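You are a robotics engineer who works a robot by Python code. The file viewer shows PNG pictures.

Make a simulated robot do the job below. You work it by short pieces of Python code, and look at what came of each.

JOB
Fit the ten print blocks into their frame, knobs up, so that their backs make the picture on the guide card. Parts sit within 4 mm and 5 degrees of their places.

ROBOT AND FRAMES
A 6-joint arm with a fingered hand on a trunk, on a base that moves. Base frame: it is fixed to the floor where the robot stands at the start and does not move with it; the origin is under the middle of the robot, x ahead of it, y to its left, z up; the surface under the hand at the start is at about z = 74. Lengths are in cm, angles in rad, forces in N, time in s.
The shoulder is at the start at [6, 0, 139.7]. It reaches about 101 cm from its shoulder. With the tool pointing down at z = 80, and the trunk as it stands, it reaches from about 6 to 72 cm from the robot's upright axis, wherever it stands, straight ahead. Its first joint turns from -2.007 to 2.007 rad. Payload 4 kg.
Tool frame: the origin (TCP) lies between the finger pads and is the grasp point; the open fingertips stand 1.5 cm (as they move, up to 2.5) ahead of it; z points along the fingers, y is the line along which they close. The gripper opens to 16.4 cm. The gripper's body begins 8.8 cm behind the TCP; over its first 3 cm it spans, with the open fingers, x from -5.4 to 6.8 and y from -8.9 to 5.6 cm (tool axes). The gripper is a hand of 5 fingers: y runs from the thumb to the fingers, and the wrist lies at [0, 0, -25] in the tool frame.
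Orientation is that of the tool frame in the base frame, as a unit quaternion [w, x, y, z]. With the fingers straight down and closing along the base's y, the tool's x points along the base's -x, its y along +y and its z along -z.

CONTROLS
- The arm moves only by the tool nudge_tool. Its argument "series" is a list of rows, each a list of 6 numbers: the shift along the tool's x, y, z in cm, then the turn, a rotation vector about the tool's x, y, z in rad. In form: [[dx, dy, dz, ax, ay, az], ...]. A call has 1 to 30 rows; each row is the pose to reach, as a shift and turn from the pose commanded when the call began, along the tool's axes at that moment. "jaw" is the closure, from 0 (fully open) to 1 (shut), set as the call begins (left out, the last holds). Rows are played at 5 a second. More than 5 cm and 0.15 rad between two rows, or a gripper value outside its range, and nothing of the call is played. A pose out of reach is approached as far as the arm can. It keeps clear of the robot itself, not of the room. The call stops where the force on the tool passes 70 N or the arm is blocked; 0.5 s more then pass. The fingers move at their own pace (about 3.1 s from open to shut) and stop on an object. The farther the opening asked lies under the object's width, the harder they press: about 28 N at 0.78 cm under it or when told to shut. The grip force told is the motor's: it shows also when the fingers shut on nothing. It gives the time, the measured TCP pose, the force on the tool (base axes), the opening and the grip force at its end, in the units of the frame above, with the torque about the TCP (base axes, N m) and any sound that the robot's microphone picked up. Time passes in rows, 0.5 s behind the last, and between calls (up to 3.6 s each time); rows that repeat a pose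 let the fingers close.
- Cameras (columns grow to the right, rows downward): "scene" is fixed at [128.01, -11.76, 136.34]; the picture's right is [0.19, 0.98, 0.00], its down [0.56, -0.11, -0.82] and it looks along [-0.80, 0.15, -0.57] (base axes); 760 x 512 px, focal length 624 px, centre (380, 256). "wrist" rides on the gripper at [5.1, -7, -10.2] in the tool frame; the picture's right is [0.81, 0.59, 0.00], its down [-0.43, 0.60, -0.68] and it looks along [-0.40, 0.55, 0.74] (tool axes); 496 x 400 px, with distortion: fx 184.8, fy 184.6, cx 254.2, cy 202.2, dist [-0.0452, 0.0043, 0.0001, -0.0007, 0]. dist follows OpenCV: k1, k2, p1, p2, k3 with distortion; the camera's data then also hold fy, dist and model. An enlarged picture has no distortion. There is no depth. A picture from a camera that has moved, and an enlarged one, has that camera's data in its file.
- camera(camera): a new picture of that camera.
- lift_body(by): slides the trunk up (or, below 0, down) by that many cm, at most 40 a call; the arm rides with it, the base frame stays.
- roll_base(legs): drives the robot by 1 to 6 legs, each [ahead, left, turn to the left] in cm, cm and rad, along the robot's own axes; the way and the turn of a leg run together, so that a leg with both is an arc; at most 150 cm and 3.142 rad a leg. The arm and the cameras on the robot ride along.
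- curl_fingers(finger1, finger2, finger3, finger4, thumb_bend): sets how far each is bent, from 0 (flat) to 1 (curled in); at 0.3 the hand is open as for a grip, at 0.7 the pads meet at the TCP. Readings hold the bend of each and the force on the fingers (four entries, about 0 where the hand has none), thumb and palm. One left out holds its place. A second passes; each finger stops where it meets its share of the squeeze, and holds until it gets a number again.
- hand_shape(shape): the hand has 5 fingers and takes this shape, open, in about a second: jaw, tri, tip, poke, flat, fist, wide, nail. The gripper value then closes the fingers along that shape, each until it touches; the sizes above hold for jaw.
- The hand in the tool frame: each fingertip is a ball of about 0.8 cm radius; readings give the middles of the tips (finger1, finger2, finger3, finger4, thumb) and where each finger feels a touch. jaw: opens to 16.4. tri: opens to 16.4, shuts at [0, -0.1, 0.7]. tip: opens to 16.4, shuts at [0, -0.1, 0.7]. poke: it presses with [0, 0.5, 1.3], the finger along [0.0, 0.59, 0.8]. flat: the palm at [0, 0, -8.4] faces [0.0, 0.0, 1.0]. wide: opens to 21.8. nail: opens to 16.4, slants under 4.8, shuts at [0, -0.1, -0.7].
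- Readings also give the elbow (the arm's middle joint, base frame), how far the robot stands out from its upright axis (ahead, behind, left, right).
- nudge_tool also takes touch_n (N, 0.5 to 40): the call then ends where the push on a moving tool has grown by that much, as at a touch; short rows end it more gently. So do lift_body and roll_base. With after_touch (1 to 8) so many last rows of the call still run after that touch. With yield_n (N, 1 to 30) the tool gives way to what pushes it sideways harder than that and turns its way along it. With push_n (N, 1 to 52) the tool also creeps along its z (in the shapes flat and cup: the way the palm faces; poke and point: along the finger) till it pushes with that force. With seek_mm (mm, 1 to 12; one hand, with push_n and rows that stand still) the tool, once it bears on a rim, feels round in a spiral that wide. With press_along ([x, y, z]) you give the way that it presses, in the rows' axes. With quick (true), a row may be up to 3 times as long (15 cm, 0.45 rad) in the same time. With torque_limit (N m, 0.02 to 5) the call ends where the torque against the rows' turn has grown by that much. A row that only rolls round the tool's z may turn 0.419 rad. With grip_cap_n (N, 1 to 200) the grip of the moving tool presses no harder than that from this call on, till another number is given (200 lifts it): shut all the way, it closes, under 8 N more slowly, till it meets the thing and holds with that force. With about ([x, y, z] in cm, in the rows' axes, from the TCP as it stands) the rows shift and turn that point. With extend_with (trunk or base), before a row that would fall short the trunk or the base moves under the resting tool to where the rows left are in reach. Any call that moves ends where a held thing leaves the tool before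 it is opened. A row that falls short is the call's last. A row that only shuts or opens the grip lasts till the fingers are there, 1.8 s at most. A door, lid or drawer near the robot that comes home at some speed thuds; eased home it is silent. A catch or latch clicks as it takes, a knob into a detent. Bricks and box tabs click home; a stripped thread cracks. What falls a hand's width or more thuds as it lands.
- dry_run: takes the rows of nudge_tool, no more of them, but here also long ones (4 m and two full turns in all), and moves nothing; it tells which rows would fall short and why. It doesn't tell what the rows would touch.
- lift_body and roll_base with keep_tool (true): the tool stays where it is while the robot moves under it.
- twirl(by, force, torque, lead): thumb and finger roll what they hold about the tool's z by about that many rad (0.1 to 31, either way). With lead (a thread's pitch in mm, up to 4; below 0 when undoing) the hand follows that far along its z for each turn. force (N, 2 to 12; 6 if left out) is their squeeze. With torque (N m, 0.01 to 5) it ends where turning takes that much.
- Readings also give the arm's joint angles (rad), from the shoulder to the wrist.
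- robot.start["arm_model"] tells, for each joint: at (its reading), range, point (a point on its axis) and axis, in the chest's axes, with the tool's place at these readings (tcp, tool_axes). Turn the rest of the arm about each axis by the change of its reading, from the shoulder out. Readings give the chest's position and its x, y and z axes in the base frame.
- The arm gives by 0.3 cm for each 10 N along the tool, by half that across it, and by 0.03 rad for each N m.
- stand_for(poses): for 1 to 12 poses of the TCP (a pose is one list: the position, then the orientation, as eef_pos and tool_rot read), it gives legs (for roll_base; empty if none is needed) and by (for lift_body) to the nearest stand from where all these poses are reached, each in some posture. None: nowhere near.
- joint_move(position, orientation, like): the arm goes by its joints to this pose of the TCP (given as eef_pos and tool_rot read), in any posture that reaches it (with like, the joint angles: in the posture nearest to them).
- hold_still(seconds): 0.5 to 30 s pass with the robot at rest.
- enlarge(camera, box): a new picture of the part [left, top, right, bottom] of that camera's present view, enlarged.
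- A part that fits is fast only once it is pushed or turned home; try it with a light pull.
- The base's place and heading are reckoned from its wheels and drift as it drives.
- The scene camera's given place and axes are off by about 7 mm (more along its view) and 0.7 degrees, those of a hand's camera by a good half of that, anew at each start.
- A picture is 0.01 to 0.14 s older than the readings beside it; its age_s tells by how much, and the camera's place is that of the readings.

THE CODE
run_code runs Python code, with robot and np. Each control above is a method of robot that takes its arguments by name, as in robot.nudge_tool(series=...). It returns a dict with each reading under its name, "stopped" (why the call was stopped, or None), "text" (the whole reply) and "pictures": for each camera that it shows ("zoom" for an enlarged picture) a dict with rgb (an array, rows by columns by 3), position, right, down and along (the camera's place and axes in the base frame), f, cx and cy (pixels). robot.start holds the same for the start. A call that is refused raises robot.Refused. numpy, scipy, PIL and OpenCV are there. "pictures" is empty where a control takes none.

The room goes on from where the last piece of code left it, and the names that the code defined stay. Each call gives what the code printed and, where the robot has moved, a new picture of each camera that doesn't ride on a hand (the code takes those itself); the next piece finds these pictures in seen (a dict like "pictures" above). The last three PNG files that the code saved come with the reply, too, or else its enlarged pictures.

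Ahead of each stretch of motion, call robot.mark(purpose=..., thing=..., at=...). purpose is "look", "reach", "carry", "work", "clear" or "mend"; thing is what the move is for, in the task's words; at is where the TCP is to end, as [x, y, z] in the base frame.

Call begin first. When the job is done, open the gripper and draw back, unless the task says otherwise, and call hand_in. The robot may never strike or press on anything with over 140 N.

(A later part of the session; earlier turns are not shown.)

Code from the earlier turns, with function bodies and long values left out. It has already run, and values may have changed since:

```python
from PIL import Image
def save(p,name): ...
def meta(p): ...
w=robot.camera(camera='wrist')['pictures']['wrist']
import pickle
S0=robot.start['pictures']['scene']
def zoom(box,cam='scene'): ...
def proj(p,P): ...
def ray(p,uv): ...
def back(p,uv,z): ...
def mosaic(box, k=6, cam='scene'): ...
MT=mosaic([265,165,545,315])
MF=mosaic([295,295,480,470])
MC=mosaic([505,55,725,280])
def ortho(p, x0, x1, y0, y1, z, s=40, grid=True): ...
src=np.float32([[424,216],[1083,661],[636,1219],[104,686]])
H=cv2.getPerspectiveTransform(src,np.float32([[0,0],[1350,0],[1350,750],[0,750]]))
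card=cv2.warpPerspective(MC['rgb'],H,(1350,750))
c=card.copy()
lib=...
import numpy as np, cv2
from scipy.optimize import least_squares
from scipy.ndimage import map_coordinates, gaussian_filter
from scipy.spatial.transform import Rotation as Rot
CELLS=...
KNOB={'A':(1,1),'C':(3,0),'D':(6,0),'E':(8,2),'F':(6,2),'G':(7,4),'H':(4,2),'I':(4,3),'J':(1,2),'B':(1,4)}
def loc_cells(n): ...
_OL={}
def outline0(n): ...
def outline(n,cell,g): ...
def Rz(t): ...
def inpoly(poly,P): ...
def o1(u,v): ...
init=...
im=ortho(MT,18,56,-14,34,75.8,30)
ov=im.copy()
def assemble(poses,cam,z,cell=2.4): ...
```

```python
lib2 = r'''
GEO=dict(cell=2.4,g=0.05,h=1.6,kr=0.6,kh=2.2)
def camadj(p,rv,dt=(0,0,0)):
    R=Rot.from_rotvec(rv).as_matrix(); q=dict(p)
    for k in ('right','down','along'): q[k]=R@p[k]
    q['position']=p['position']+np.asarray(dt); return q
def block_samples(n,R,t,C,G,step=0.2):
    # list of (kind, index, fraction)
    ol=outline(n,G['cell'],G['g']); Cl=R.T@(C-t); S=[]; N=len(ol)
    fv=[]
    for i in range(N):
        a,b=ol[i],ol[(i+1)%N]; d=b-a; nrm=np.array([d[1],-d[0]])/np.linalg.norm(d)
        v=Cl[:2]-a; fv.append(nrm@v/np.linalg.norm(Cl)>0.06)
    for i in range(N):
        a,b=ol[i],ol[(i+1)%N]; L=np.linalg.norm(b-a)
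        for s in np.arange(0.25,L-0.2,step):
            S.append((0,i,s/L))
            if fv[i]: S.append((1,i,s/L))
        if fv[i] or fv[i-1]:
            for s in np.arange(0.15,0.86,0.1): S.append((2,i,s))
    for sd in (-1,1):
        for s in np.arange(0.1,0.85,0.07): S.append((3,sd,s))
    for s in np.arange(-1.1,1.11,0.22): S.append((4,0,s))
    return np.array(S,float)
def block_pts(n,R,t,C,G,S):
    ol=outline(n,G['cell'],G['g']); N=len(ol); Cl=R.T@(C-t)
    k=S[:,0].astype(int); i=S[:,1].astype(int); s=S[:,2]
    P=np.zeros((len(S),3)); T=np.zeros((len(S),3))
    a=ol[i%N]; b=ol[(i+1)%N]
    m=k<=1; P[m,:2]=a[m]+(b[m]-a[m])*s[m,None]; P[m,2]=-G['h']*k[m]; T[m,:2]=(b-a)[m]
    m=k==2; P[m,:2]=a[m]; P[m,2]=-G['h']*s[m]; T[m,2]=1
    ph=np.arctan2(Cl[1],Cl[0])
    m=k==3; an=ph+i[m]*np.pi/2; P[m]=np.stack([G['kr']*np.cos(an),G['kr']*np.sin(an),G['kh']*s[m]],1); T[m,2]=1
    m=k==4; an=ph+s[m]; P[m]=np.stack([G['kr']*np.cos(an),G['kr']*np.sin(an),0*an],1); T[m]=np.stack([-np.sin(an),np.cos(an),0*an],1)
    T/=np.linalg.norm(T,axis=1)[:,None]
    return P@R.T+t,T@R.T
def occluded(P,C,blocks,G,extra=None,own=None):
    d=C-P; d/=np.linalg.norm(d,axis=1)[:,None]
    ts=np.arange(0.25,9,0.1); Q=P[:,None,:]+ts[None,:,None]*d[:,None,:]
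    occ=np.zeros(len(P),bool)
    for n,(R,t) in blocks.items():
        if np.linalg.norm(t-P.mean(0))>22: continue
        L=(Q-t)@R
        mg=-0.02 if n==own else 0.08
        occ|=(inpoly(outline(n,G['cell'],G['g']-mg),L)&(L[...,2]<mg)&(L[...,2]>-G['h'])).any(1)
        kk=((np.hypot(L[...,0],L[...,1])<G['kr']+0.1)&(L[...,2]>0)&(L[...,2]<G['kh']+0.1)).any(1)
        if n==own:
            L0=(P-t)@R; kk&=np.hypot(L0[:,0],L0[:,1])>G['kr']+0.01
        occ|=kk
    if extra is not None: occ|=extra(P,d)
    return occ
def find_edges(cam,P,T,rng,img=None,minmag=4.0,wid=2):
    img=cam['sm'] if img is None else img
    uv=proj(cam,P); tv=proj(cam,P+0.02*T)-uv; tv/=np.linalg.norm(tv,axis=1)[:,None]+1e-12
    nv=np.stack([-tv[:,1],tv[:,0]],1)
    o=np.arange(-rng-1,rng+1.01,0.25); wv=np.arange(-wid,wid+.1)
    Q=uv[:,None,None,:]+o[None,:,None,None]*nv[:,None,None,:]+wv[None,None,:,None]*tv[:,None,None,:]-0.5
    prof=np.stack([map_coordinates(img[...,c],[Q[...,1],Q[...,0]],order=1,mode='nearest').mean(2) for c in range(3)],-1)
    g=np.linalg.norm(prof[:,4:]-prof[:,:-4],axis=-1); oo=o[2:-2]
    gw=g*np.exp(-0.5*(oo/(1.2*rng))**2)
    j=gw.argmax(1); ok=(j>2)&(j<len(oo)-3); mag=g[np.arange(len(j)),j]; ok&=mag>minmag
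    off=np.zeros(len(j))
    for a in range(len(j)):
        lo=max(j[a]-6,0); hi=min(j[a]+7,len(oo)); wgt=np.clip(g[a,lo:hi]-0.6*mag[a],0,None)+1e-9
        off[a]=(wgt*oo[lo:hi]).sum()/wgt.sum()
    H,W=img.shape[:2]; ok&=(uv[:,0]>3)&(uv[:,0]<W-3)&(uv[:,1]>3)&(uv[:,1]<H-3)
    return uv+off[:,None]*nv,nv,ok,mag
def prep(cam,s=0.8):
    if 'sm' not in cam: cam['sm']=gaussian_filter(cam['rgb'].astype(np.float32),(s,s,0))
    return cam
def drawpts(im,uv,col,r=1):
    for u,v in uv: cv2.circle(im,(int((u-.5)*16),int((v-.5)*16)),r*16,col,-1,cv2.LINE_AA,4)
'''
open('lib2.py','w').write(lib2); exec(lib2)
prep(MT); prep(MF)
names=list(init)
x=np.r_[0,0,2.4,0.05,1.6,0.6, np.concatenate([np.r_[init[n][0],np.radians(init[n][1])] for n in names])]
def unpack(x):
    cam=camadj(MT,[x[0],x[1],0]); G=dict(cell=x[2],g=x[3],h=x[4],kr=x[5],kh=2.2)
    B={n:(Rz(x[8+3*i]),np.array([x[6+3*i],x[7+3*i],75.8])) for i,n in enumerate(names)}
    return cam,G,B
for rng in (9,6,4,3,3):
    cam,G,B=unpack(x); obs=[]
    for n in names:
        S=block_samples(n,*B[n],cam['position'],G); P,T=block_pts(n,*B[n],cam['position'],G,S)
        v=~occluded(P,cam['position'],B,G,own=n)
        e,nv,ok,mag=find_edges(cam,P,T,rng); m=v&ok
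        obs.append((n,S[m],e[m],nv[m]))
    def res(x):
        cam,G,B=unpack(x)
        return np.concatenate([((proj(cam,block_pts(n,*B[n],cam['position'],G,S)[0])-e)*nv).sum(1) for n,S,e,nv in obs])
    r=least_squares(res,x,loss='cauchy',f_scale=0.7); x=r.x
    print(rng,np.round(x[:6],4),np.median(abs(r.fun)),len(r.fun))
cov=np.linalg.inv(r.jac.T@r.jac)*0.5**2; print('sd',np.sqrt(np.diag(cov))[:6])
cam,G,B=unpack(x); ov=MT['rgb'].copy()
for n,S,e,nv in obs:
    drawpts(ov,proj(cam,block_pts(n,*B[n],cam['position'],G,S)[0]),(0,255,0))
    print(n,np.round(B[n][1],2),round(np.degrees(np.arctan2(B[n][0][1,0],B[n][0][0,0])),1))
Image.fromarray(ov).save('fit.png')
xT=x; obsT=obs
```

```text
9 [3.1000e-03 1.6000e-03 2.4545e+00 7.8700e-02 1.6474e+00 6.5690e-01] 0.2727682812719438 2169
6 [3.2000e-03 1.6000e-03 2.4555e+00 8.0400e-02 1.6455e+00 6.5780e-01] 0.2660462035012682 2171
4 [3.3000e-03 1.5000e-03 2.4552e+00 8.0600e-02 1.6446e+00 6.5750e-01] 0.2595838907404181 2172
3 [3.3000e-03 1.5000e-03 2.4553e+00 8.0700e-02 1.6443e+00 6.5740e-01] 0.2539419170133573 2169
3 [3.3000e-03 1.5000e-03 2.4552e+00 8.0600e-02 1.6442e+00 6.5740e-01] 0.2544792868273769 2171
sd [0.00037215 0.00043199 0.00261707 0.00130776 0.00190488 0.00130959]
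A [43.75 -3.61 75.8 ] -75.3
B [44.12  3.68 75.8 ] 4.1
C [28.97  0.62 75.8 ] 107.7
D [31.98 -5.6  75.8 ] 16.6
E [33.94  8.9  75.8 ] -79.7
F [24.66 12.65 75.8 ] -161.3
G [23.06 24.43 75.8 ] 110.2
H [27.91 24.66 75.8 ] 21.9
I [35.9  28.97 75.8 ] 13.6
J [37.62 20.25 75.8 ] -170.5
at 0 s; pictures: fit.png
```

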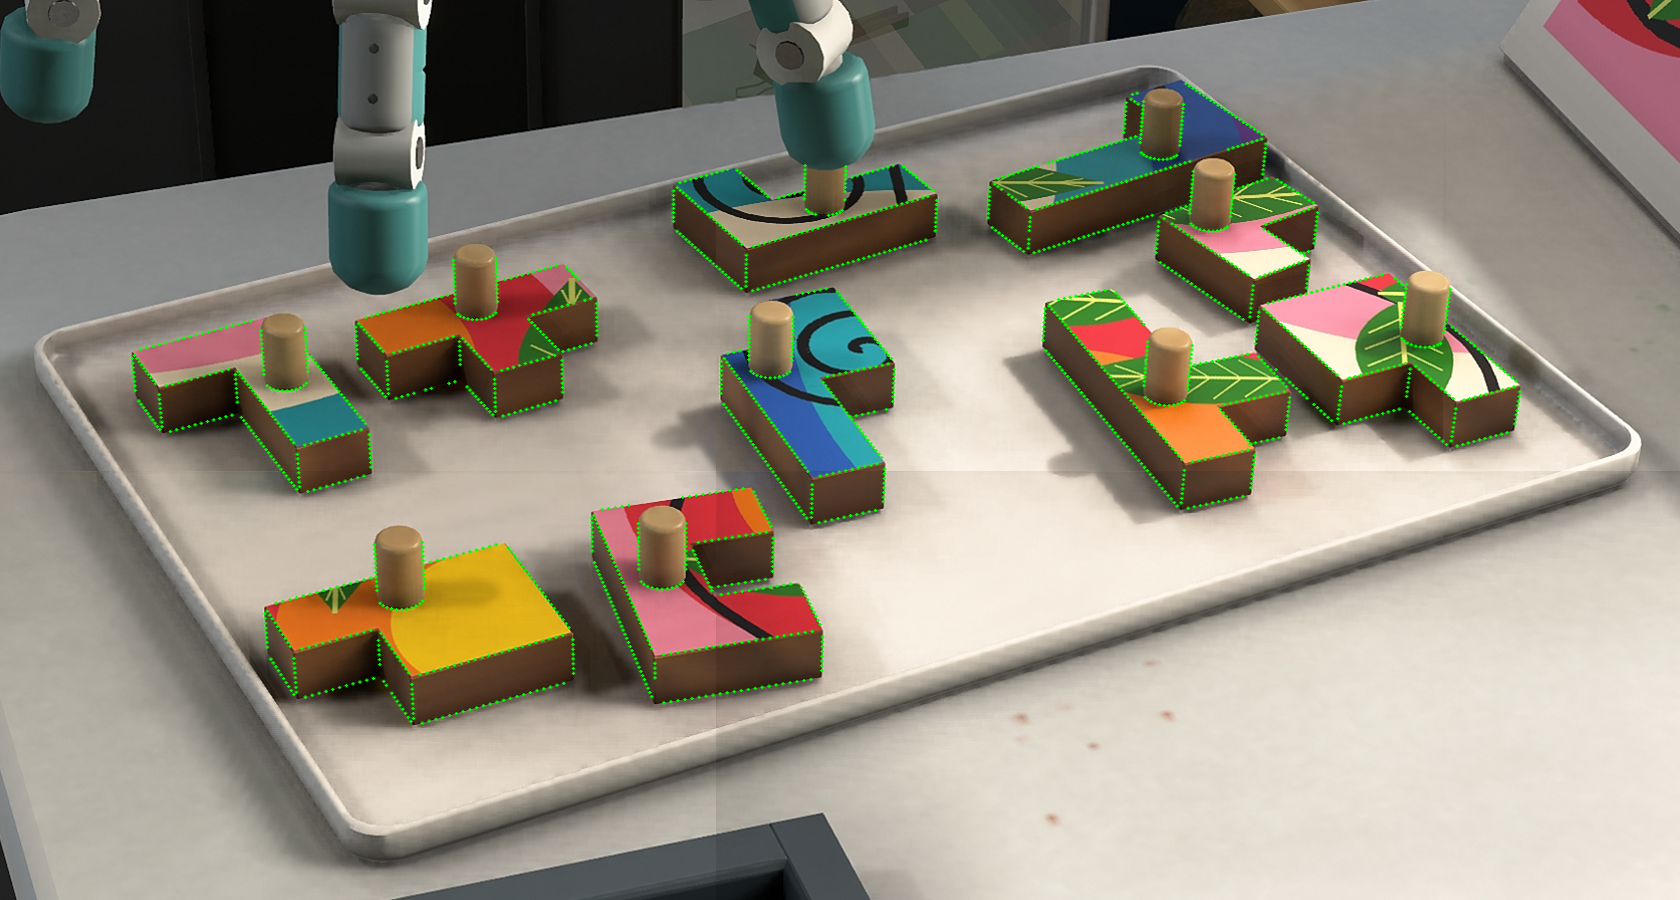

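```python
W1=zoom([255,30,365,150],'wrist'); save(W1,'W1.png'); print(meta(W1),W1['rgb'].shape)
W2=zoom([150,85,275,225],'wrist'); save(W2,'W2.png'); print(meta(W2))
W3=zoom([325,0,440,60],'wrist'); W4=zoom([410,40,496,170],'wrist')
MH=mosaic([255,0,425,220]); save(MH,'MH.png')
```

```text
{'position': array([ 47.38,  -8.87, 106.88]), 'right': array([-0.8089,  0.588 ,  0.001 ]), 'down': array([0.4339, 0.5957, 0.676 ]), 'along': array([ 0.3969,  0.5472, -0.737 ]), 'f': 560.5, 'cx': 68.6, 'cy': 553.3, 'age_s': 0.02} (394, 496, 3)
{'position': array([ 47.38,  -8.87, 106.88]), 'right': array([-0.8089,  0.588 ,  0.001 ]), 'down': array([0.4339, 0.5957, 0.676 ]), 'along': array([ 0.3969,  0.5472, -0.737 ]), 'f': 505.1, 'cx': 365.7, 'cy': 331.0, 'age_s': 0.02}
at 0 s; pictures: W1.png, W2.png, MH.png
```

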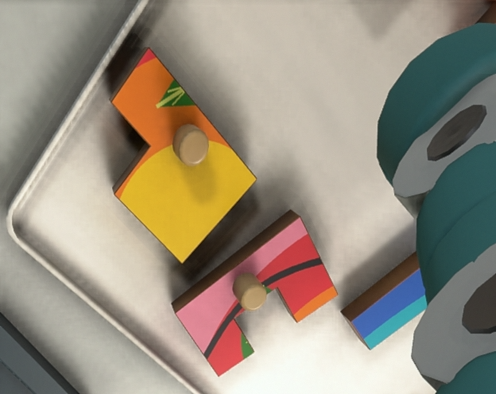

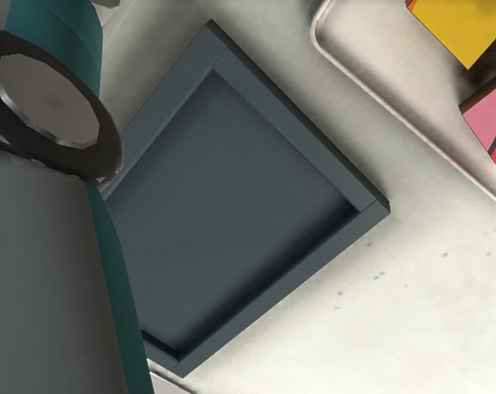

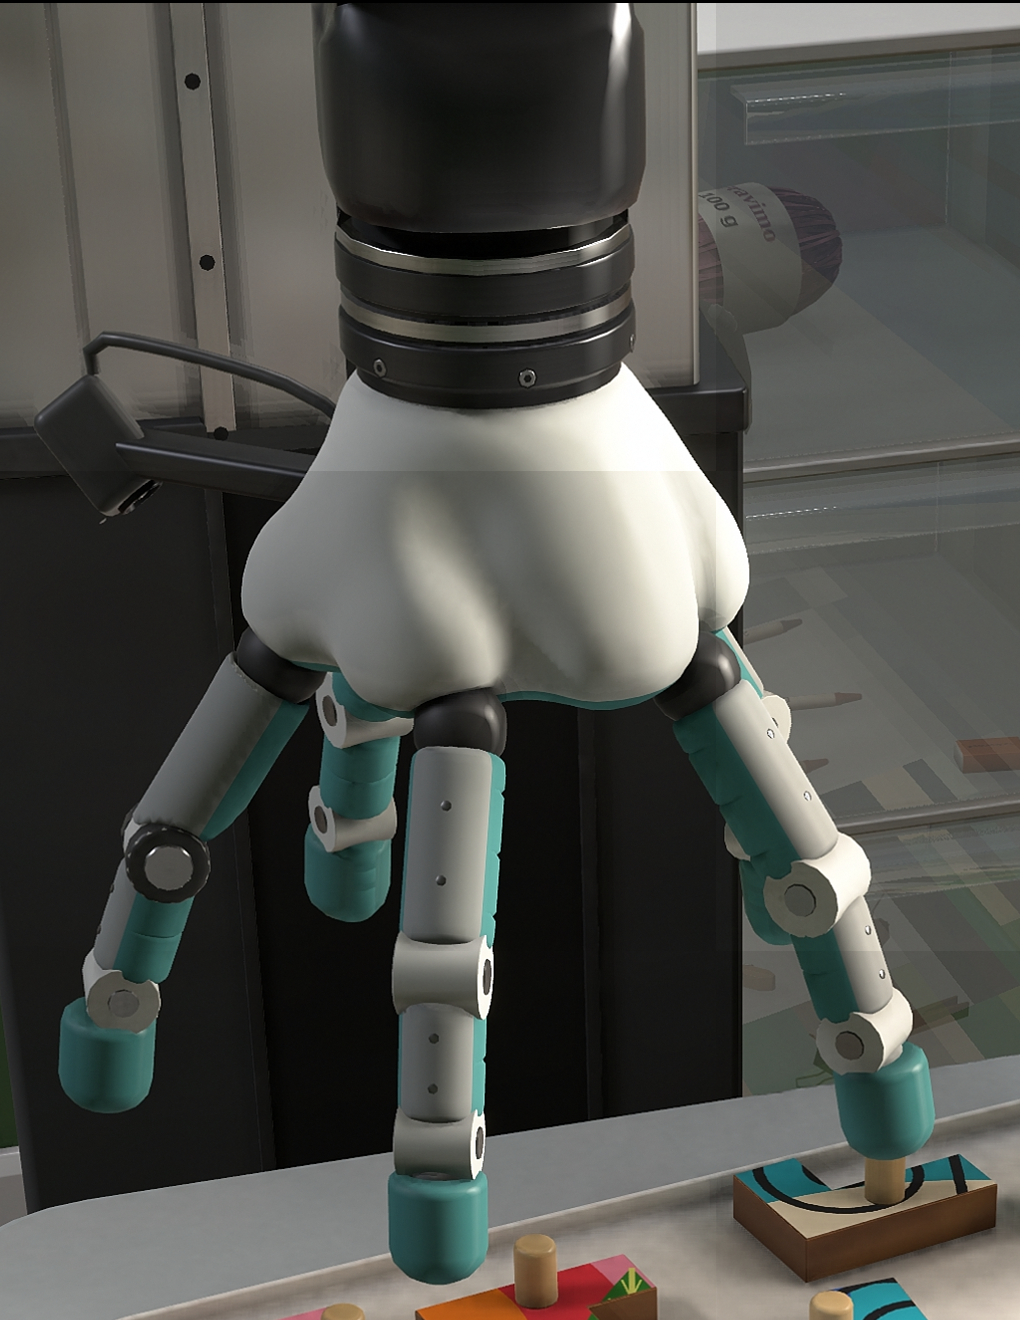

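```python
def q2R(q): return Rot.from_quat([q[1],q[2],q[3],q[0]]).as_matrix()
def R2q(R):
    q=Rot.from_matrix(R).as_quat(); return [q[3],q[0],q[1],q[2]]
st=robot.start; Rt=q2R(st['tool_rot']); pt=np.array(st['eef_pos'])
tips=np.array(st['fingertips'])@Rt.T+pt; print(tips)
c=camadj(MH,[xT[0],xT[1],0]); ov=MH['rgb'].copy()
for t in tips:
    uv=proj(c,t); d=(t-c['position'])@c['along']; cv2.circle(ov,tuple(np.int32(uv)),int(0.8*c['f']/d),(255,0,0),1); print(uv,d)
Image.fromarray(ov[700:]).save('MHo.png')
# wrist-only fit of A and B with the scale free
prep(W1,0.6)
cam,G,B=unpack(xT)
def scaled(k,dxy=(0,0)):
    C=cam['position']; G2={a:b*k for a,b in G.items()}
    return G2,{n:(R,C+(t-C)*k+np.r_[dxy,0]) for n,(R,t) in B.items()}
ov=cv2.resize(W1['rgb'],None,fx=2,fy=2,interpolation=cv2.INTER_CUBIC)
for k,col in ((1,(0,255,0)),(0.978,(0,0,255))):
    G2,B2=scaled(k)
    for n in 'ABE':
        S=block_samples(n,*B2[n],W1['position'],G2); drawpts(ov,2*proj(W1,block_pts(n,*B2[n],W1['position'],G2,S)[0]),col)
Image.fromarray(ov).save('W1o.png')
```

```text
[[ 44.00313401  -4.63299313  96.08700687]
 [ 47.16318141   5.43070682  96.04070682]
 [ 57.81309881   5.4094069   95.9994069 ]
 [ 60.94306625  -4.64687307  96.03312693]
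 [ 52.52047992 -10.87004048  95.97995952]]
[386.78943539 924.03450818] 91.77665829276668
[814.84504878 948.84507539] 90.8270818800623
[ 911.67979224 1162.05361482] 82.2736743693177
[ 475.3287594  1276.06937934] 78.1678247342767
[ 151.53691696 1114.11289876] 84.00929205311584
at 0 s; pictures: MHo.png, W1o.png
```

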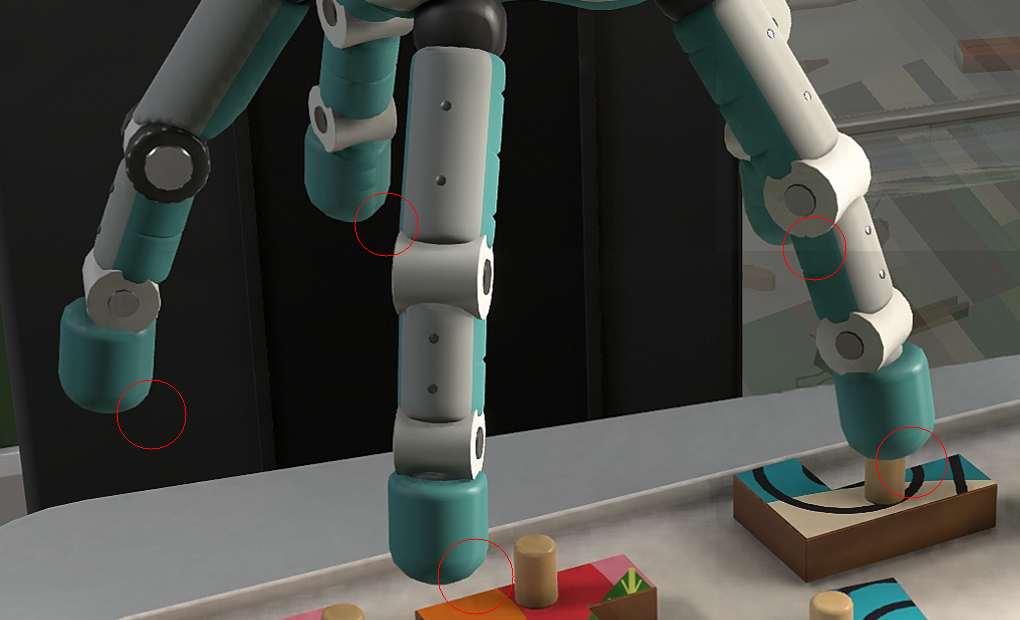

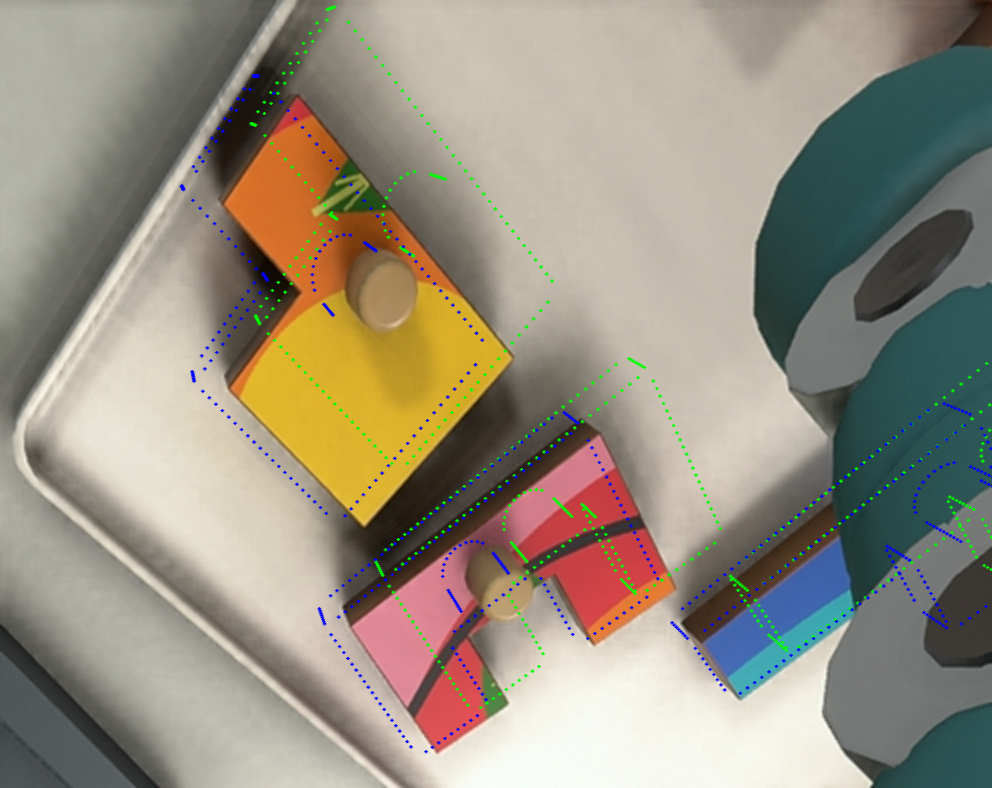

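```python
def enh(im,lo=10,hi=120): return np.clip((im.astype(float)-lo)/(hi-lo)*255,0,255).astype(np.uint8)
f=MF['rgb']
crops=[f[120:260,40:220],f[20:160,530:710],f[860:1040,280:460][:140],f[710:850,890:1070]]
crops=[cv2.resize(enh(c),None,fx=4,fy=4,interpolation=cv2.INTER_CUBIC) for c in crops]
Image.fromarray(np.vstack([np.hstack(crops[:2]),np.hstack(crops[2:])])).save('fc.png')
Z=zoom([190,100,480,480]); Image.fromarray(np.clip((Z['rgb']/255.)**0.6*255,0,255).astype(np.uint8)).save('base.png')
Image.fromarray(ortho(S0,-10,120,-45,75,75,8,grid=False)).save('tab.png')
```

```text
at 0 s; pictures: fc.png, base.png, tab.png
```

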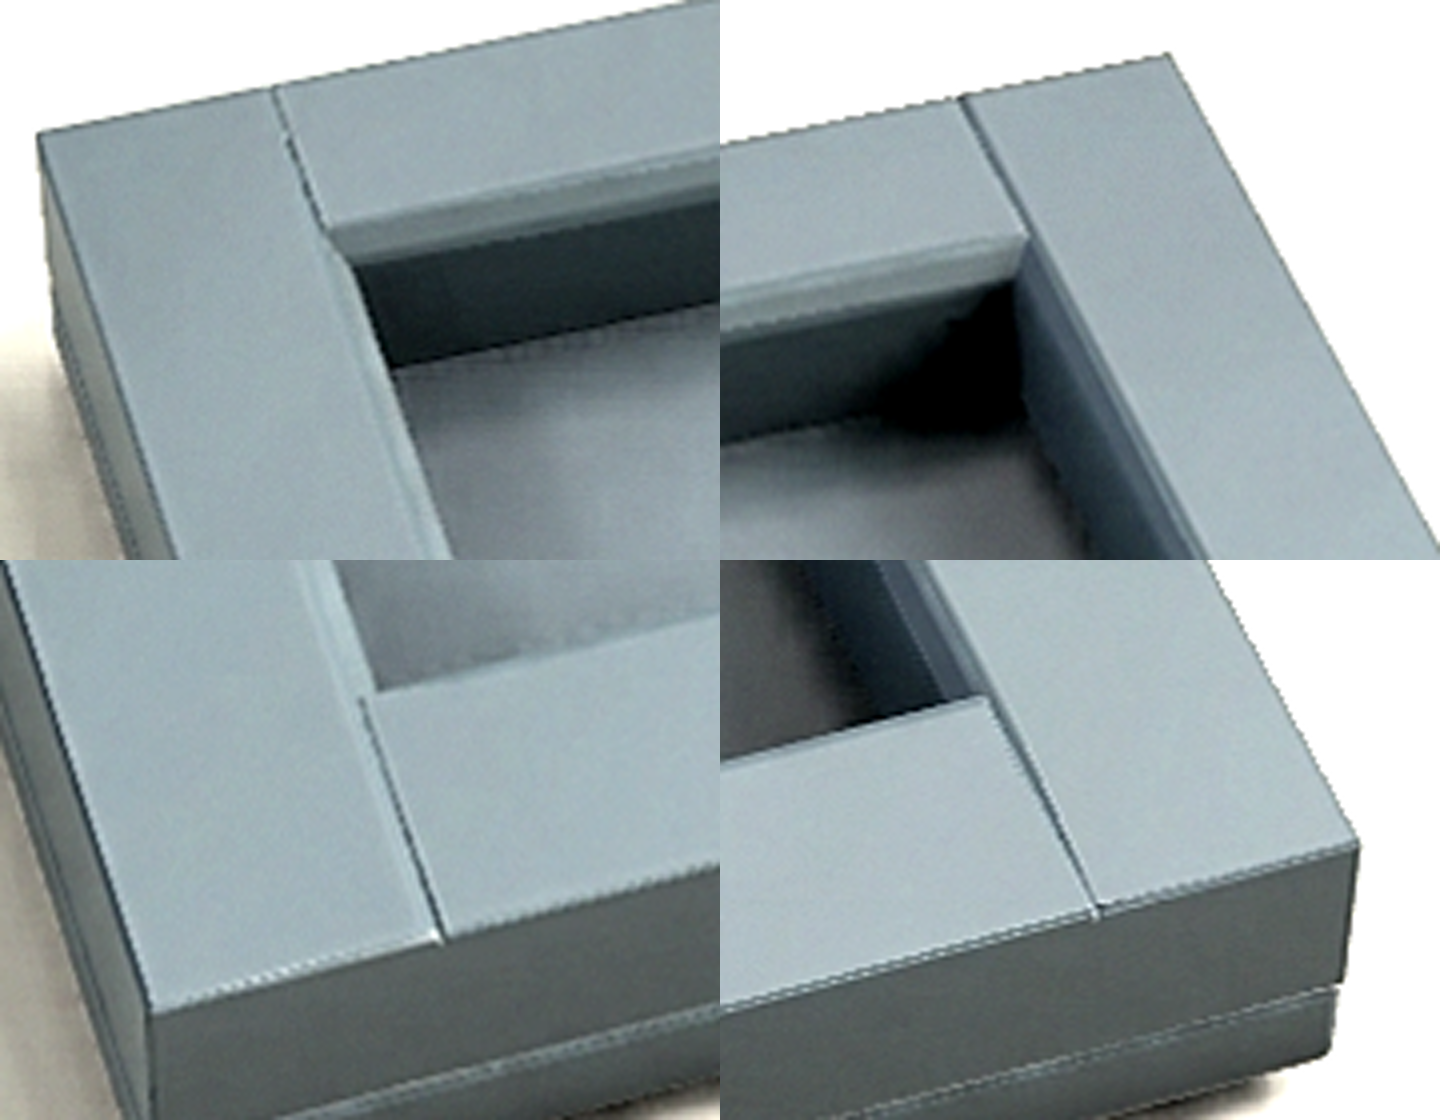

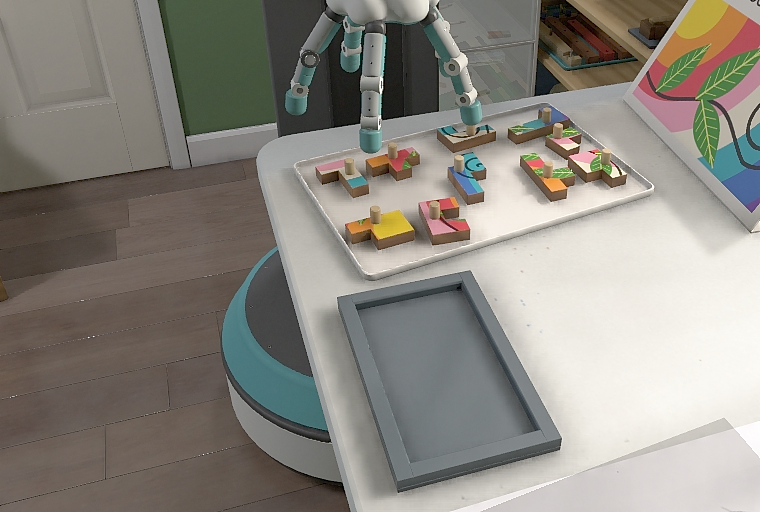

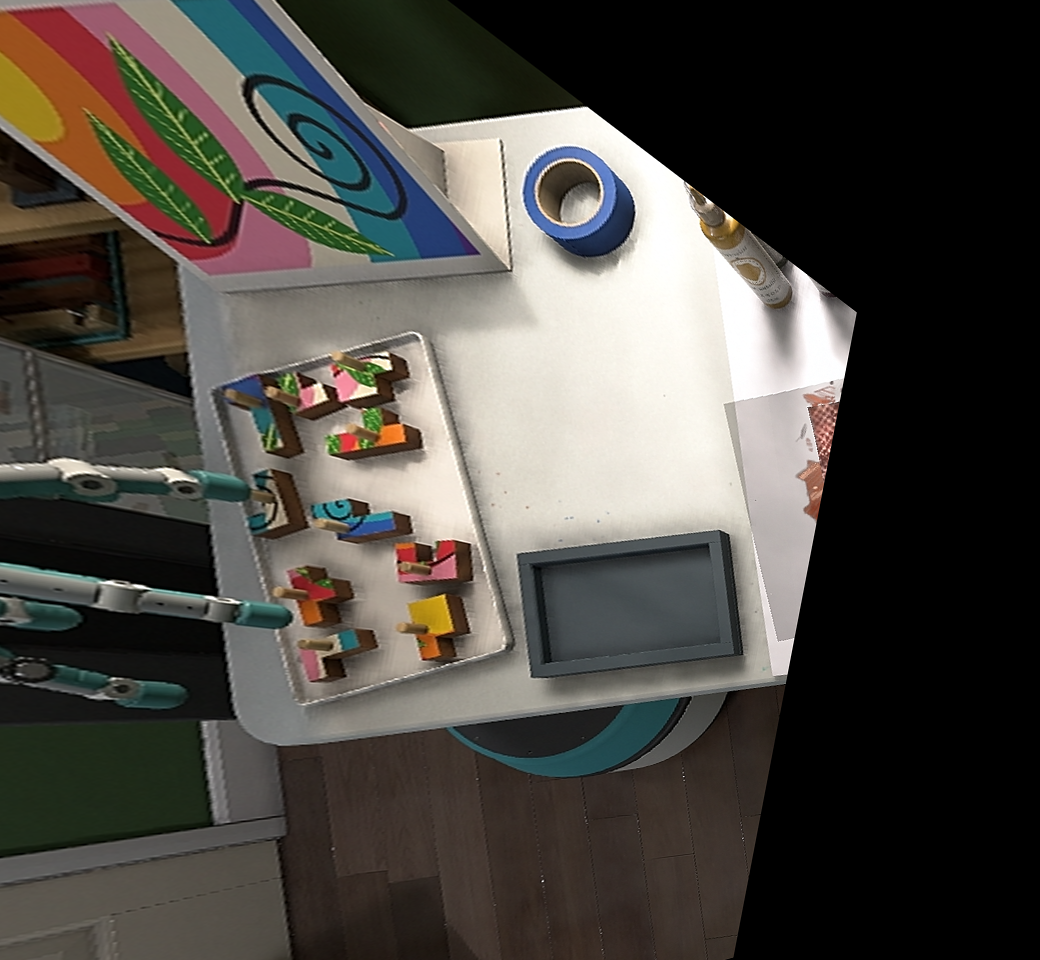

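```python
lib3=r'''
# frame params: cx,cy,th,ztop,Lo,Wo,Li,Wi,hw,hb,ch
def frame_edges(F):
    cx,cy,th,zt,Lo,Wo,Li,Wi,hw,hb,ch=F; a,b,c,d=Lo/2,Wo/2,Li/2,Wi/2
    E={'top-x':((-a,-b,0),(-a,b,0)),'top+x':((a,-b,0),(a,b,0)),'top-y':((-a,-b,0),(a,-b,0)),'top+y':((-a,b,0),(a,b,0)),
       'v--':((-a,-b,0),(-a,-b,-hw)),'v++':((a,b,0),(a,b,-hw)),'v+-':((a,-b,0),(a,-b,-hw)),
       'seam+x':((a,-b,-hw),(a,b,-hw)),'bot+x':((a,-b,-hw-hb),(a,b,-hw-hb)),'bot-y':((-a,-b,-hw-hb),(a,-b,-hw-hb)),
       'bot-x':((-a,-b,-hw-hb),(-a,b,-hw-hb)),
       'ch-x':((-c,-d,-ch),(-c,d,-ch)),'ch+y':((-c,d,-ch),(c-1,d,-ch)),'ch-y':((-c,-d,-ch),(c-1,-d,-ch)),'ch+x':((c,-d,-ch),(c,d,-ch)),
       'fl-x':((-c,-d+0.6,-hw),(-c,d-2,-hw)),'fl+y':((-c+2,d,-hw),(c-3,d,-hw))}
    R=Rz(th); t=np.array([cx,cy,zt])
    return {k:(R@np.array(v[0])+t,R@np.array(v[1])+t) for k,v in E.items()}
def frame_samples(F,keys,step=0.3):
    E=frame_edges(F); S=[]
    for k in keys:
        L=np.linalg.norm(E[k][1]-E[k][0]); st=step if L>3 else 0.1
        S+=[(k,s/L) for s in np.arange(0.25,L-0.2,st)]
    return S
def frame_pts(F,S):
    E=frame_edges(F); A=np.array([E[k][0] for k,s in S]); B=np.array([E[k][1] for k,s in S]); s=np.array([s for k,s in S])
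    T=B-A; return A+T*s[:,None],T/np.linalg.norm(T,axis=1)[:,None]
'''
open('lib3.py','w').write(lib3); exec(lib3)
cF=camadj(MF,[xT[0],xT[1],0])
pc=back(cF,[[50,153],[643,33],[1050,781],[318,970]],76.0); print(pc)
F=np.array([*pc.mean(0)[:2],np.radians(6.7),76.0,25.07,15.35,22.0,12.25,1.1,0.5,0.2])
keys=['top-x','top+x','top-y','top+y','v--','v++','seam+x','bot+x','ch-x','ch+y','ch-y','fl-x','fl+y']
for rng in (7,5,3,3):
    S=frame_samples(F,keys); P,T=frame_pts(F,S); e,nv,ok,mag=find_edges(cF,P,T,rng,minmag=1.5,wid=5)
    S=[s for s,o in zip(S,ok) if o]; e=e[ok]; nv=nv[ok]
    def res(y):
        Fy=np.r_[y[:3],76.0,y[3:10]]; c=camadj(MF,[y[10],y[11],0])
        return np.r_[((proj(c,frame_pts(Fy,S)[0])-e)*nv).sum(1),(y[10:]-xT[:2])/0.0005]
    r=least_squares(res,np.r_[F[:3],F[4:],xT[:2]],loss='cauchy',f_scale=0.7); F=np.r_[r.x[:3],76.0,r.x[3:10]]; cF=camadj(MF,[*r.x[10:],0])
    print(np.round(F,3),r.x[10:],np.median(abs(r.fun)))
for k in keys: 
    m=np.array([s[0]==k for s in S]); print(k,m.sum(),np.round(np.median(r.fun[:-2][m]),2),np.round(np.std(r.fun[:-2][m]),2))
ov=enh(MF['rgb'],0,160); drawpts(ov,proj(cF,frame_pts(F,S)[0]),(255,0,0)); Image.fromarray(ov).save('fit.png')
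F0=F.copy(); obsF=(S,e,nv)
```

```text
[[57.34001333 -9.53604279 76.        ]
 [55.46412378  5.76723946 76.        ]
 [80.4942789   8.67494272 76.        ]
 [82.27817055 -6.59377747 76.        ]]
[69.697 -0.583  0.119 76.    24.891 15.303 21.65  12.196  1.053  0.598
  0.099] [ 0.00191245 -0.00502608] 0.12096886344962432
[69.709 -0.589  0.119 76.    24.89  15.301 21.633 12.204  1.048  0.596
  0.081] [ 0.00181571 -0.00510291] 0.10154270503811279
[69.748 -0.543  0.119 76.    24.856 15.301 21.686 12.168  1.075  0.681
  0.132] [ 0.00267904 -0.00556163] 0.17949088786023318
[69.696 -0.546  0.119 76.    24.872 15.307 21.71  12.17   1.08   0.763
  0.138] [ 0.0025735 -0.0051334] 0.15531288908756627
top-x 50 -0.01 0.04
top+x 50 -0.7 0.67
top-y 81 0.13 0.3
top+y 82 0.11 0.05
v-- 7 -0.52 0.01
v++ 7 0.41 0.05
seam+x 50 0.2 0.31
bot+x 41 0.03 0.83
ch-x 40 0.3 0.8
ch+y 68 -0.06 0.27
ch-y 68 -0.16 0.17
fl-x 31 -0.21 0.08
fl+y 46 -0.29 0.41
at 0 s; pictures: fit.png
```

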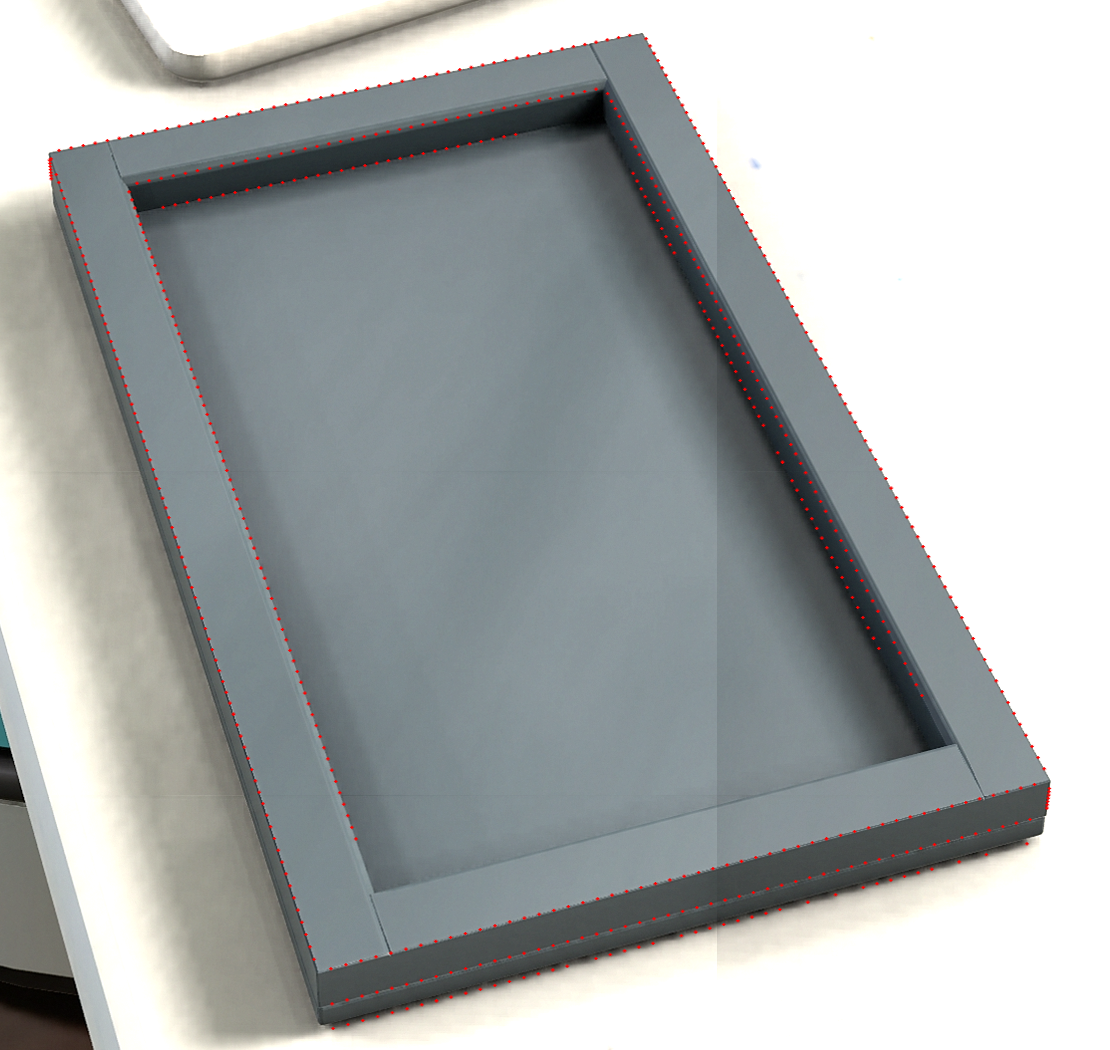

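```python
MA=mosaic([0,0,760,512],k=3); prep(MA)
g=cv2.cvtColor(MA['rgb'],cv2.COLOR_RGB2GRAY); g=np.uint8(255*(g/255.)**0.6)
lsd=cv2.createLineSegmentDetector(0); L=lsd.detect(g)[0].reshape(-1,4)+0.5
ln=np.hypot(L[:,2]-L[:,0],L[:,3]-L[:,1]); L=L[ln>110]; ln=ln[ln>110]
def nrm(c,L):
    n=np.cross(ray(c,L[:,:2]),ray(c,L[:,2:])); return n/np.linalg.norm(n,axis=1)[:,None]
n=nrm(MA,L); v=abs(n[:,2])<0.025
ov=np.uint8(255*(MA['rgb']/255.)**0.6)
for l,nn,le in zip(L[v],n[v],ln[v]):
    cv2.line(ov,tuple(np.int32(l[:2])),tuple(np.int32(l[2:])),(255,0,0),2); print(np.int32(l/3),int(le),np.round(nn,4))
def res(y): return nrm(camadj(MA,[y[0],y[1],0]),L[v])[:,2]*ln[v]
r=least_squares(res,[0,0],loss='cauchy',f_scale=0.3); print(r.x,np.round(r.fun,2))
Image.fromarray(cv2.resize(ov,None,fx=0.6,fy=0.6,interpolation=cv2.INTER_AREA)).save('fit.png')
```

```text
[608  17 599  64] 145 [-0.5052 -0.863   0.004 ]
[194 224 149   0] 684 [-1.471e-01  9.891e-01 -6.000e-04]
[449 171 460  16] 464 [ 3.078e-01  9.514e-01 -6.000e-04]
[378 143 378 182] 116 [-0.1825 -0.9832 -0.0062]
[740 443 758 407] 121 [ 0.7974  0.6034 -0.0051]
[705 424 729 370] 177 [ 7.544e-01  6.564e-01 -3.000e-04]
[691 127 730   0] 396 [ 0.6287  0.7776 -0.0023]
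[ 11 238  45 318] 260 [ 0.4221 -0.9064 -0.0169]
[370   1 370  63] 186 [-0.1776 -0.984   0.0162]
[133   1 181 225] 689 [ 1.691e-01 -9.856e-01  3.000e-04]
[242   1 250  70] 210 [ 0.0175 -0.9998  0.0013]
[293  57 288   1] 170 [ 0.0515  0.9987 -0.0017]
[178 222 129   1] 679 [-1.739e-01  9.848e-01  3.000e-04]
[283   1 288  57] 170 [-0.0437 -0.999   0.0024]
[449 132 446 171] 119 [-0.3043 -0.9526  0.0039]
[45 98 22 25] 231 [-0.3103  0.9506 -0.011 ]
[ 26  28  52 110] 258 [ 3.091e-01 -9.510e-01  5.000e-04]
[458   4 453  69] 192 [-0.3039 -0.9527  0.0047]
[131   1 156 117] 356 [ 1.713e-01 -9.852e-01  4.000e-04]
[453  71 449 129] 171 [-0.3034 -0.9529  0.0022]
[300 194 296 135] 176 [ 0.047   0.9989 -0.0031]
[454  70 459   6] 191 [ 0.3048  0.9524 -0.002 ]
[351 118 352 185] 201 [-0.1413 -0.99    0.0037]
[450 129 454  72] 171 [ 0.3047  0.9525 -0.0013]
[151 226 138 176] 153 [-2.178e-01  9.760e-01 -5.000e-04]
[139 176 151 226] 153 [ 2.169e-01 -9.762e-01  2.000e-04]
[447 171 450 132] 116 [ 0.3047  0.9525 -0.0012]
[369  58 369   1] 171 [ 1.720e-01  9.851e-01 -3.000e-04]
[601  73 616   1] 220 [5.096e-01 8.604e-01 5.000e-04]
[264   1 270  56] 165 [-0.0154 -0.9999  0.0013]
[ 43 310  19 251] 188 [-4.101e-01  9.120e-01 -3.000e-04]
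[ 26 143  42 186] 139 [ 0.3553 -0.9348 -0.0036]
[291   1 295  56] 165 [-5.520e-02 -9.985e-01 -3.000e-04]
[285  55 280   1] 163 [ 0.0397  0.9992 -0.0034]
[107  63 134 172] 336 [ 2.223e-01 -9.750e-01  7.000e-04]
[178 122 193 199] 235 [ 0.1395 -0.9902  0.002 ]
[165  54 173  97] 130 [ 1.404e-01 -9.901e-01 -3.000e-04]
[ 19 136   6 100] 112 [-0.358   0.9337 -0.0036]
[ 0.00094188 -0.00238911] [ 0.29 -0.02  0.47 -0.88 -0.32  0.38 -0.01 -4.37  2.77 -0.16  0.09 -0.1
  0.58  0.22  0.27 -2.5   0.08  0.58 -0.03  0.1  -0.35 -0.08  0.49  0.05
 -0.02 -0.03  0.05  0.18  0.56  0.05 -0.09 -0.51 -0.23 -0.39  0.11  0.33
 -0.12 -0.4 ]
at 0 s; pictures: fit.png
```

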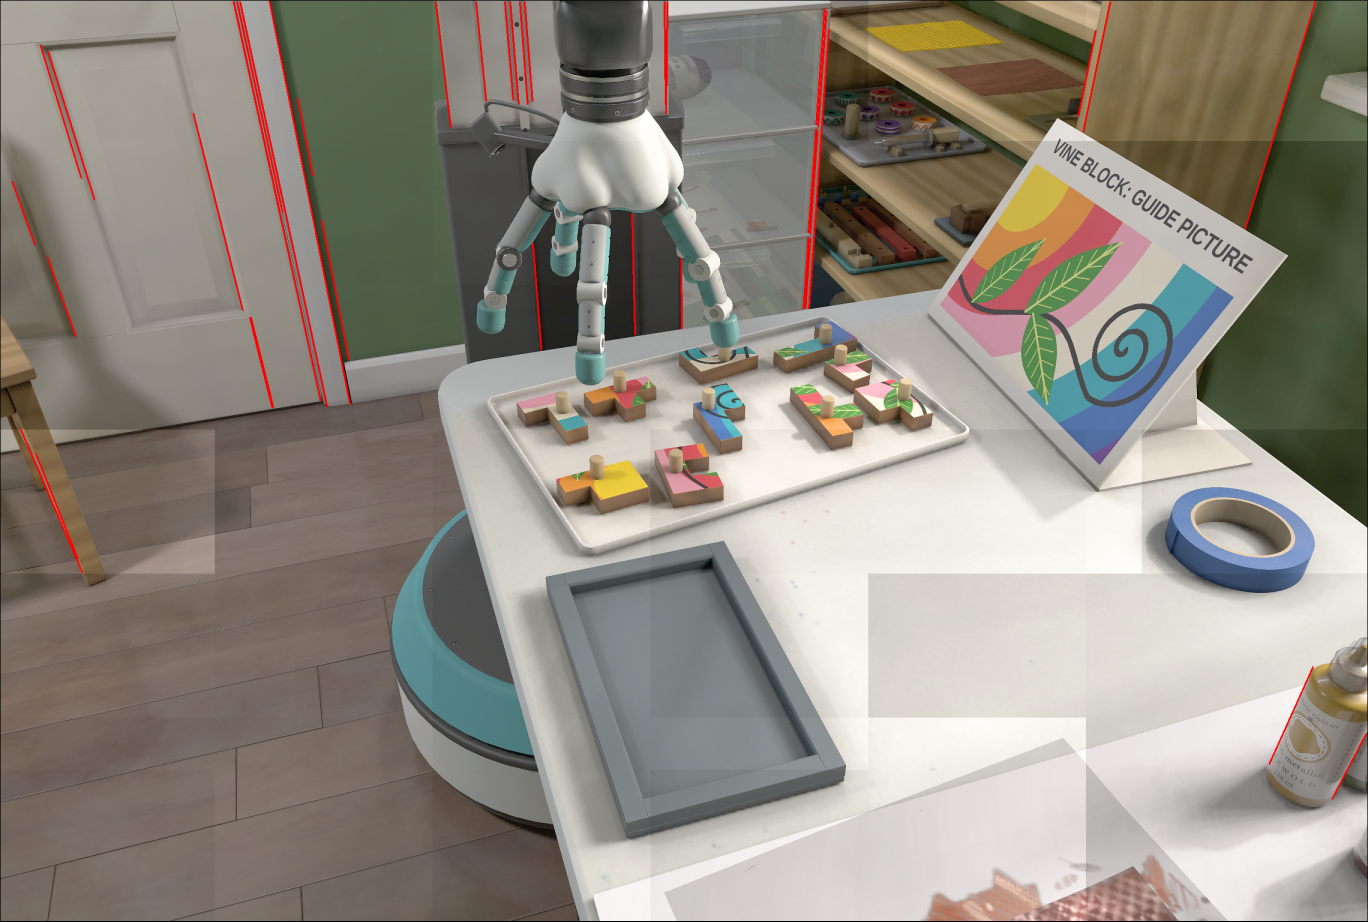

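```python
lib4=r'''
from scipy.sparse import lil_matrix
WP0=np.array([5.1,-7,-10.2])
class Model:
    def __init__(s): s.p={}; s.prior={}; s.views=[]
def scam(p,pic): return camadj(pic,p['s_rv'],p['s_dt'])
def wcam(p,pic,extra=None):
    Rt=pic['Rt']; c=camadj(pic,Rt@p['w_rv'],Rt@p['w_dt'])
    if extra is not None: c=camadj(c,extra[:3],extra[3:])
    return c
def vcam(p,v):
    if v['type']=='s': return scam(p,v['pic'])
    return wcam(p,v['pic'],p.get('e_'+v['id']))
def geo(p): return dict(zip(('cell','g','h','kr','kh'),list(p['G'])+[2.2]))
def bpose(p,key):
    x,y,a=p['b_'+key]
    if key.endswith('f'): z=p['F'][3]-p['F'][8]+p['G'][2]+p['dzf'][0]
    else: z=p['zt'][0]
    return Rz(a),np.array([x,y,z])
def finger_mask(pic):
    return None
def observe(p,v,rng):
    cam=vcam(p,v); prep(v['pic'],v.get('sg',0.8)); cam['sm']=v['pic']['sm']; G=geo(p); C=cam['position']; obs=[]
    Ball={k[0]:bpose(p,k) for k in v.get('present',v['blocks'])}
    def unmasked(e):
        if v.get('mask') is None: return np.ones(len(e),bool)
        H,W=v['mask'].shape; return ~v['mask'][np.clip(e[:,1].astype(int),0,H-1),np.clip(e[:,0].astype(int),0,W-1)]
    for k in v['blocks']:
        n=k[0]; R,t=bpose(p,k); S=block_samples(n,R,t,C,G,v.get('step',0.25))
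        if k.endswith('f'): S=S[(S[:,0]==0)|(S[:,0]>=3)]
        P,T=block_pts(n,R,t,C,G,S)
        fr=(P-C)@cam['along']>2
        if not fr.all(): continue
        e,nv,ok,mag=find_edges(cam,P,T,rng); m=ok&unmasked(e)
        if m.sum()<4: continue
        m&=~occluded(P,C,Ball,G,v.get('occ'),own=n)
        if m.sum()>=4: obs.append((k,S[m],e[m],nv[m]))
    if v.get('fkeys'):
        S=frame_samples(p['F'],v['fkeys']); P,T=frame_pts(p['F'],S)
        e,nv,ok,mag=find_edges(cam,P,T,rng,minmag=1.5,wid=4); m=ok&unmasked(e)&((P-C)@cam['along']>2)
        if Ball: m&=~occluded(P,C,Ball,G,v.get('occ'))
        if m.sum()>3: obs.append(('frame',[s for s,o in zip(S,m) if o],e[m],nv[m]))
    v['obs']=obs
def vpts(p,v,cam,k,S):
    if k=='frame': return frame_pts(p['F'],S)[0]
    return block_pts(k[0],*bpose(p,k),cam['position'],geo(p),S)[0]
def vres(p,v):
    cam=vcam(p,v); out=[np.zeros(0)]
    for k,S,e,nv in v['obs']: out.append(((proj(cam,vpts(p,v,cam,k,S))-e)*nv).sum(1)*v.get('w',1))
    return np.concatenate(out)
def solve(M,free,views,extra=None,fs=0.7,nfev=30):
    sz=[len(M.p[k]) for k in free]; ix=np.cumsum([0]+sz)
    def mk(x):
        p=dict(M.p)
        for i,k in enumerate(free): p[k]=x[ix[i]:ix[i+1]]
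        return p
    def res(x):
        p=mk(x); r=np.concatenate([vres(p,v) for v in views])
        r=np.sign(r)*fs*np.sqrt(np.log1p((r/fs)**2))/3.0
        pr=[(p[k]-M.prior[k][0])/M.prior[k][1] for k in free if k in M.prior]
        if extra: pr.append(extra(p))
        return np.concatenate([r]+pr)
    r=least_squares(res,np.concatenate([M.p[k] for k in free]),x_scale='jac',max_nfev=nfev)
    M.p=mk(r.x)
    try: sd=np.sqrt(np.diag(np.linalg.inv(r.jac.T@r.jac)))
    except Exception: sd=np.full(len(r.x),np.nan)
    M.sd={k:sd[ix[i]:ix[i+1]] for i,k in enumerate(free)}
    return r
def overlay(p,v,k=1,gam=1.0):
    cam=vcam(p,v); im=v['pic']['rgb']
    if gam!=1: im=np.uint8(255*(im/255.)**gam)
    im=cv2.resize(im,None,fx=k,fy=k,interpolation=cv2.INTER_CUBIC)
    for kk,S,e,nv in v['obs']: drawpts(im,k*proj(cam,vpts(p,v,cam,kk,S)),(0,255,0))
    return im
'''
open('lib4.py','w').write(lib4); exec(lib4)
M=Model(); k=0.985; C=S0['position']
M.p=dict(s_rv=np.array([0.001,-0.0025,0.]),s_dt=np.zeros(3),w_rv=np.zeros(3),w_dt=np.zeros(3),G=xT[2:6].copy(),zt=np.array([75.8]),F=F0.copy(),dzf=np.zeros(1))
for i,n in enumerate(names): M.p['b_'+n]=xT[6+3*i:9+3*i].copy()
M.p['F'][8:]=[1.05,0.6,0.1]
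M.prior=dict(s_rv=(np.array([0.001,-0.0025,0]),np.array([0.0008,0.001,0.008])),s_dt=(np.zeros(3),np.array([0.7,0.5,0.6])),w_rv=(np.zeros(3),0.005),w_dt=(np.zeros(3),0.3))
vT=dict(type='s',pic=MT,blocks=names,id='T',obs=[(n,S[::2],e[::2],nv[::2]) for n,S,e,nv in obsT])
m=np.array([s[0]!='bot+x' for s in obsF[0]])
vF=dict(type='s',pic=MF,blocks=[],id='F',fkeys=['top-x','top+x','top-y','top+y','v--','v++','seam+x','ch-x','ch+y','ch-y','fl-x','fl+y'],obs=[('frame',[s for s,o in zip(obsF[0],m) if o],obsF[1][m],obsF[2][m])])
# rough point matches for the wrist views
for W in (W1,W2): W['Rt']=Rt
def corner(n,p,i):
    R,t=bpose(p,n); G=geo(p); return R@np.r_[outline(n,G['cell'],G['g'])[i],0]+t
for n in 'AB': print(n,np.round([proj(W1,corner(n,M.p,i)) for i in range(len(outline0(n)[0]))]))
E=frame_edges(M.p['F']); print([np.round(proj(W2,np.array(E[k]))) for k in ('top-x','top+x')])
```

```text
A [[279. 145.]
 [168.   3.]
 [128.  63.]
 [169. 110.]
 [130. 163.]
 [200. 236.]]
B [[324. 185.]
 [192. 289.]
 [236. 357.]
 [274. 330.]
 [252. 295.]
 [299. 260.]
 [319. 298.]
 [362. 268.]]
[array([[190.,  16.],
       [382., 208.]]), array([[  1., 276.],
       [177., 377.]])]
at 0 s; pictures: none, as the robot has not moved
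```

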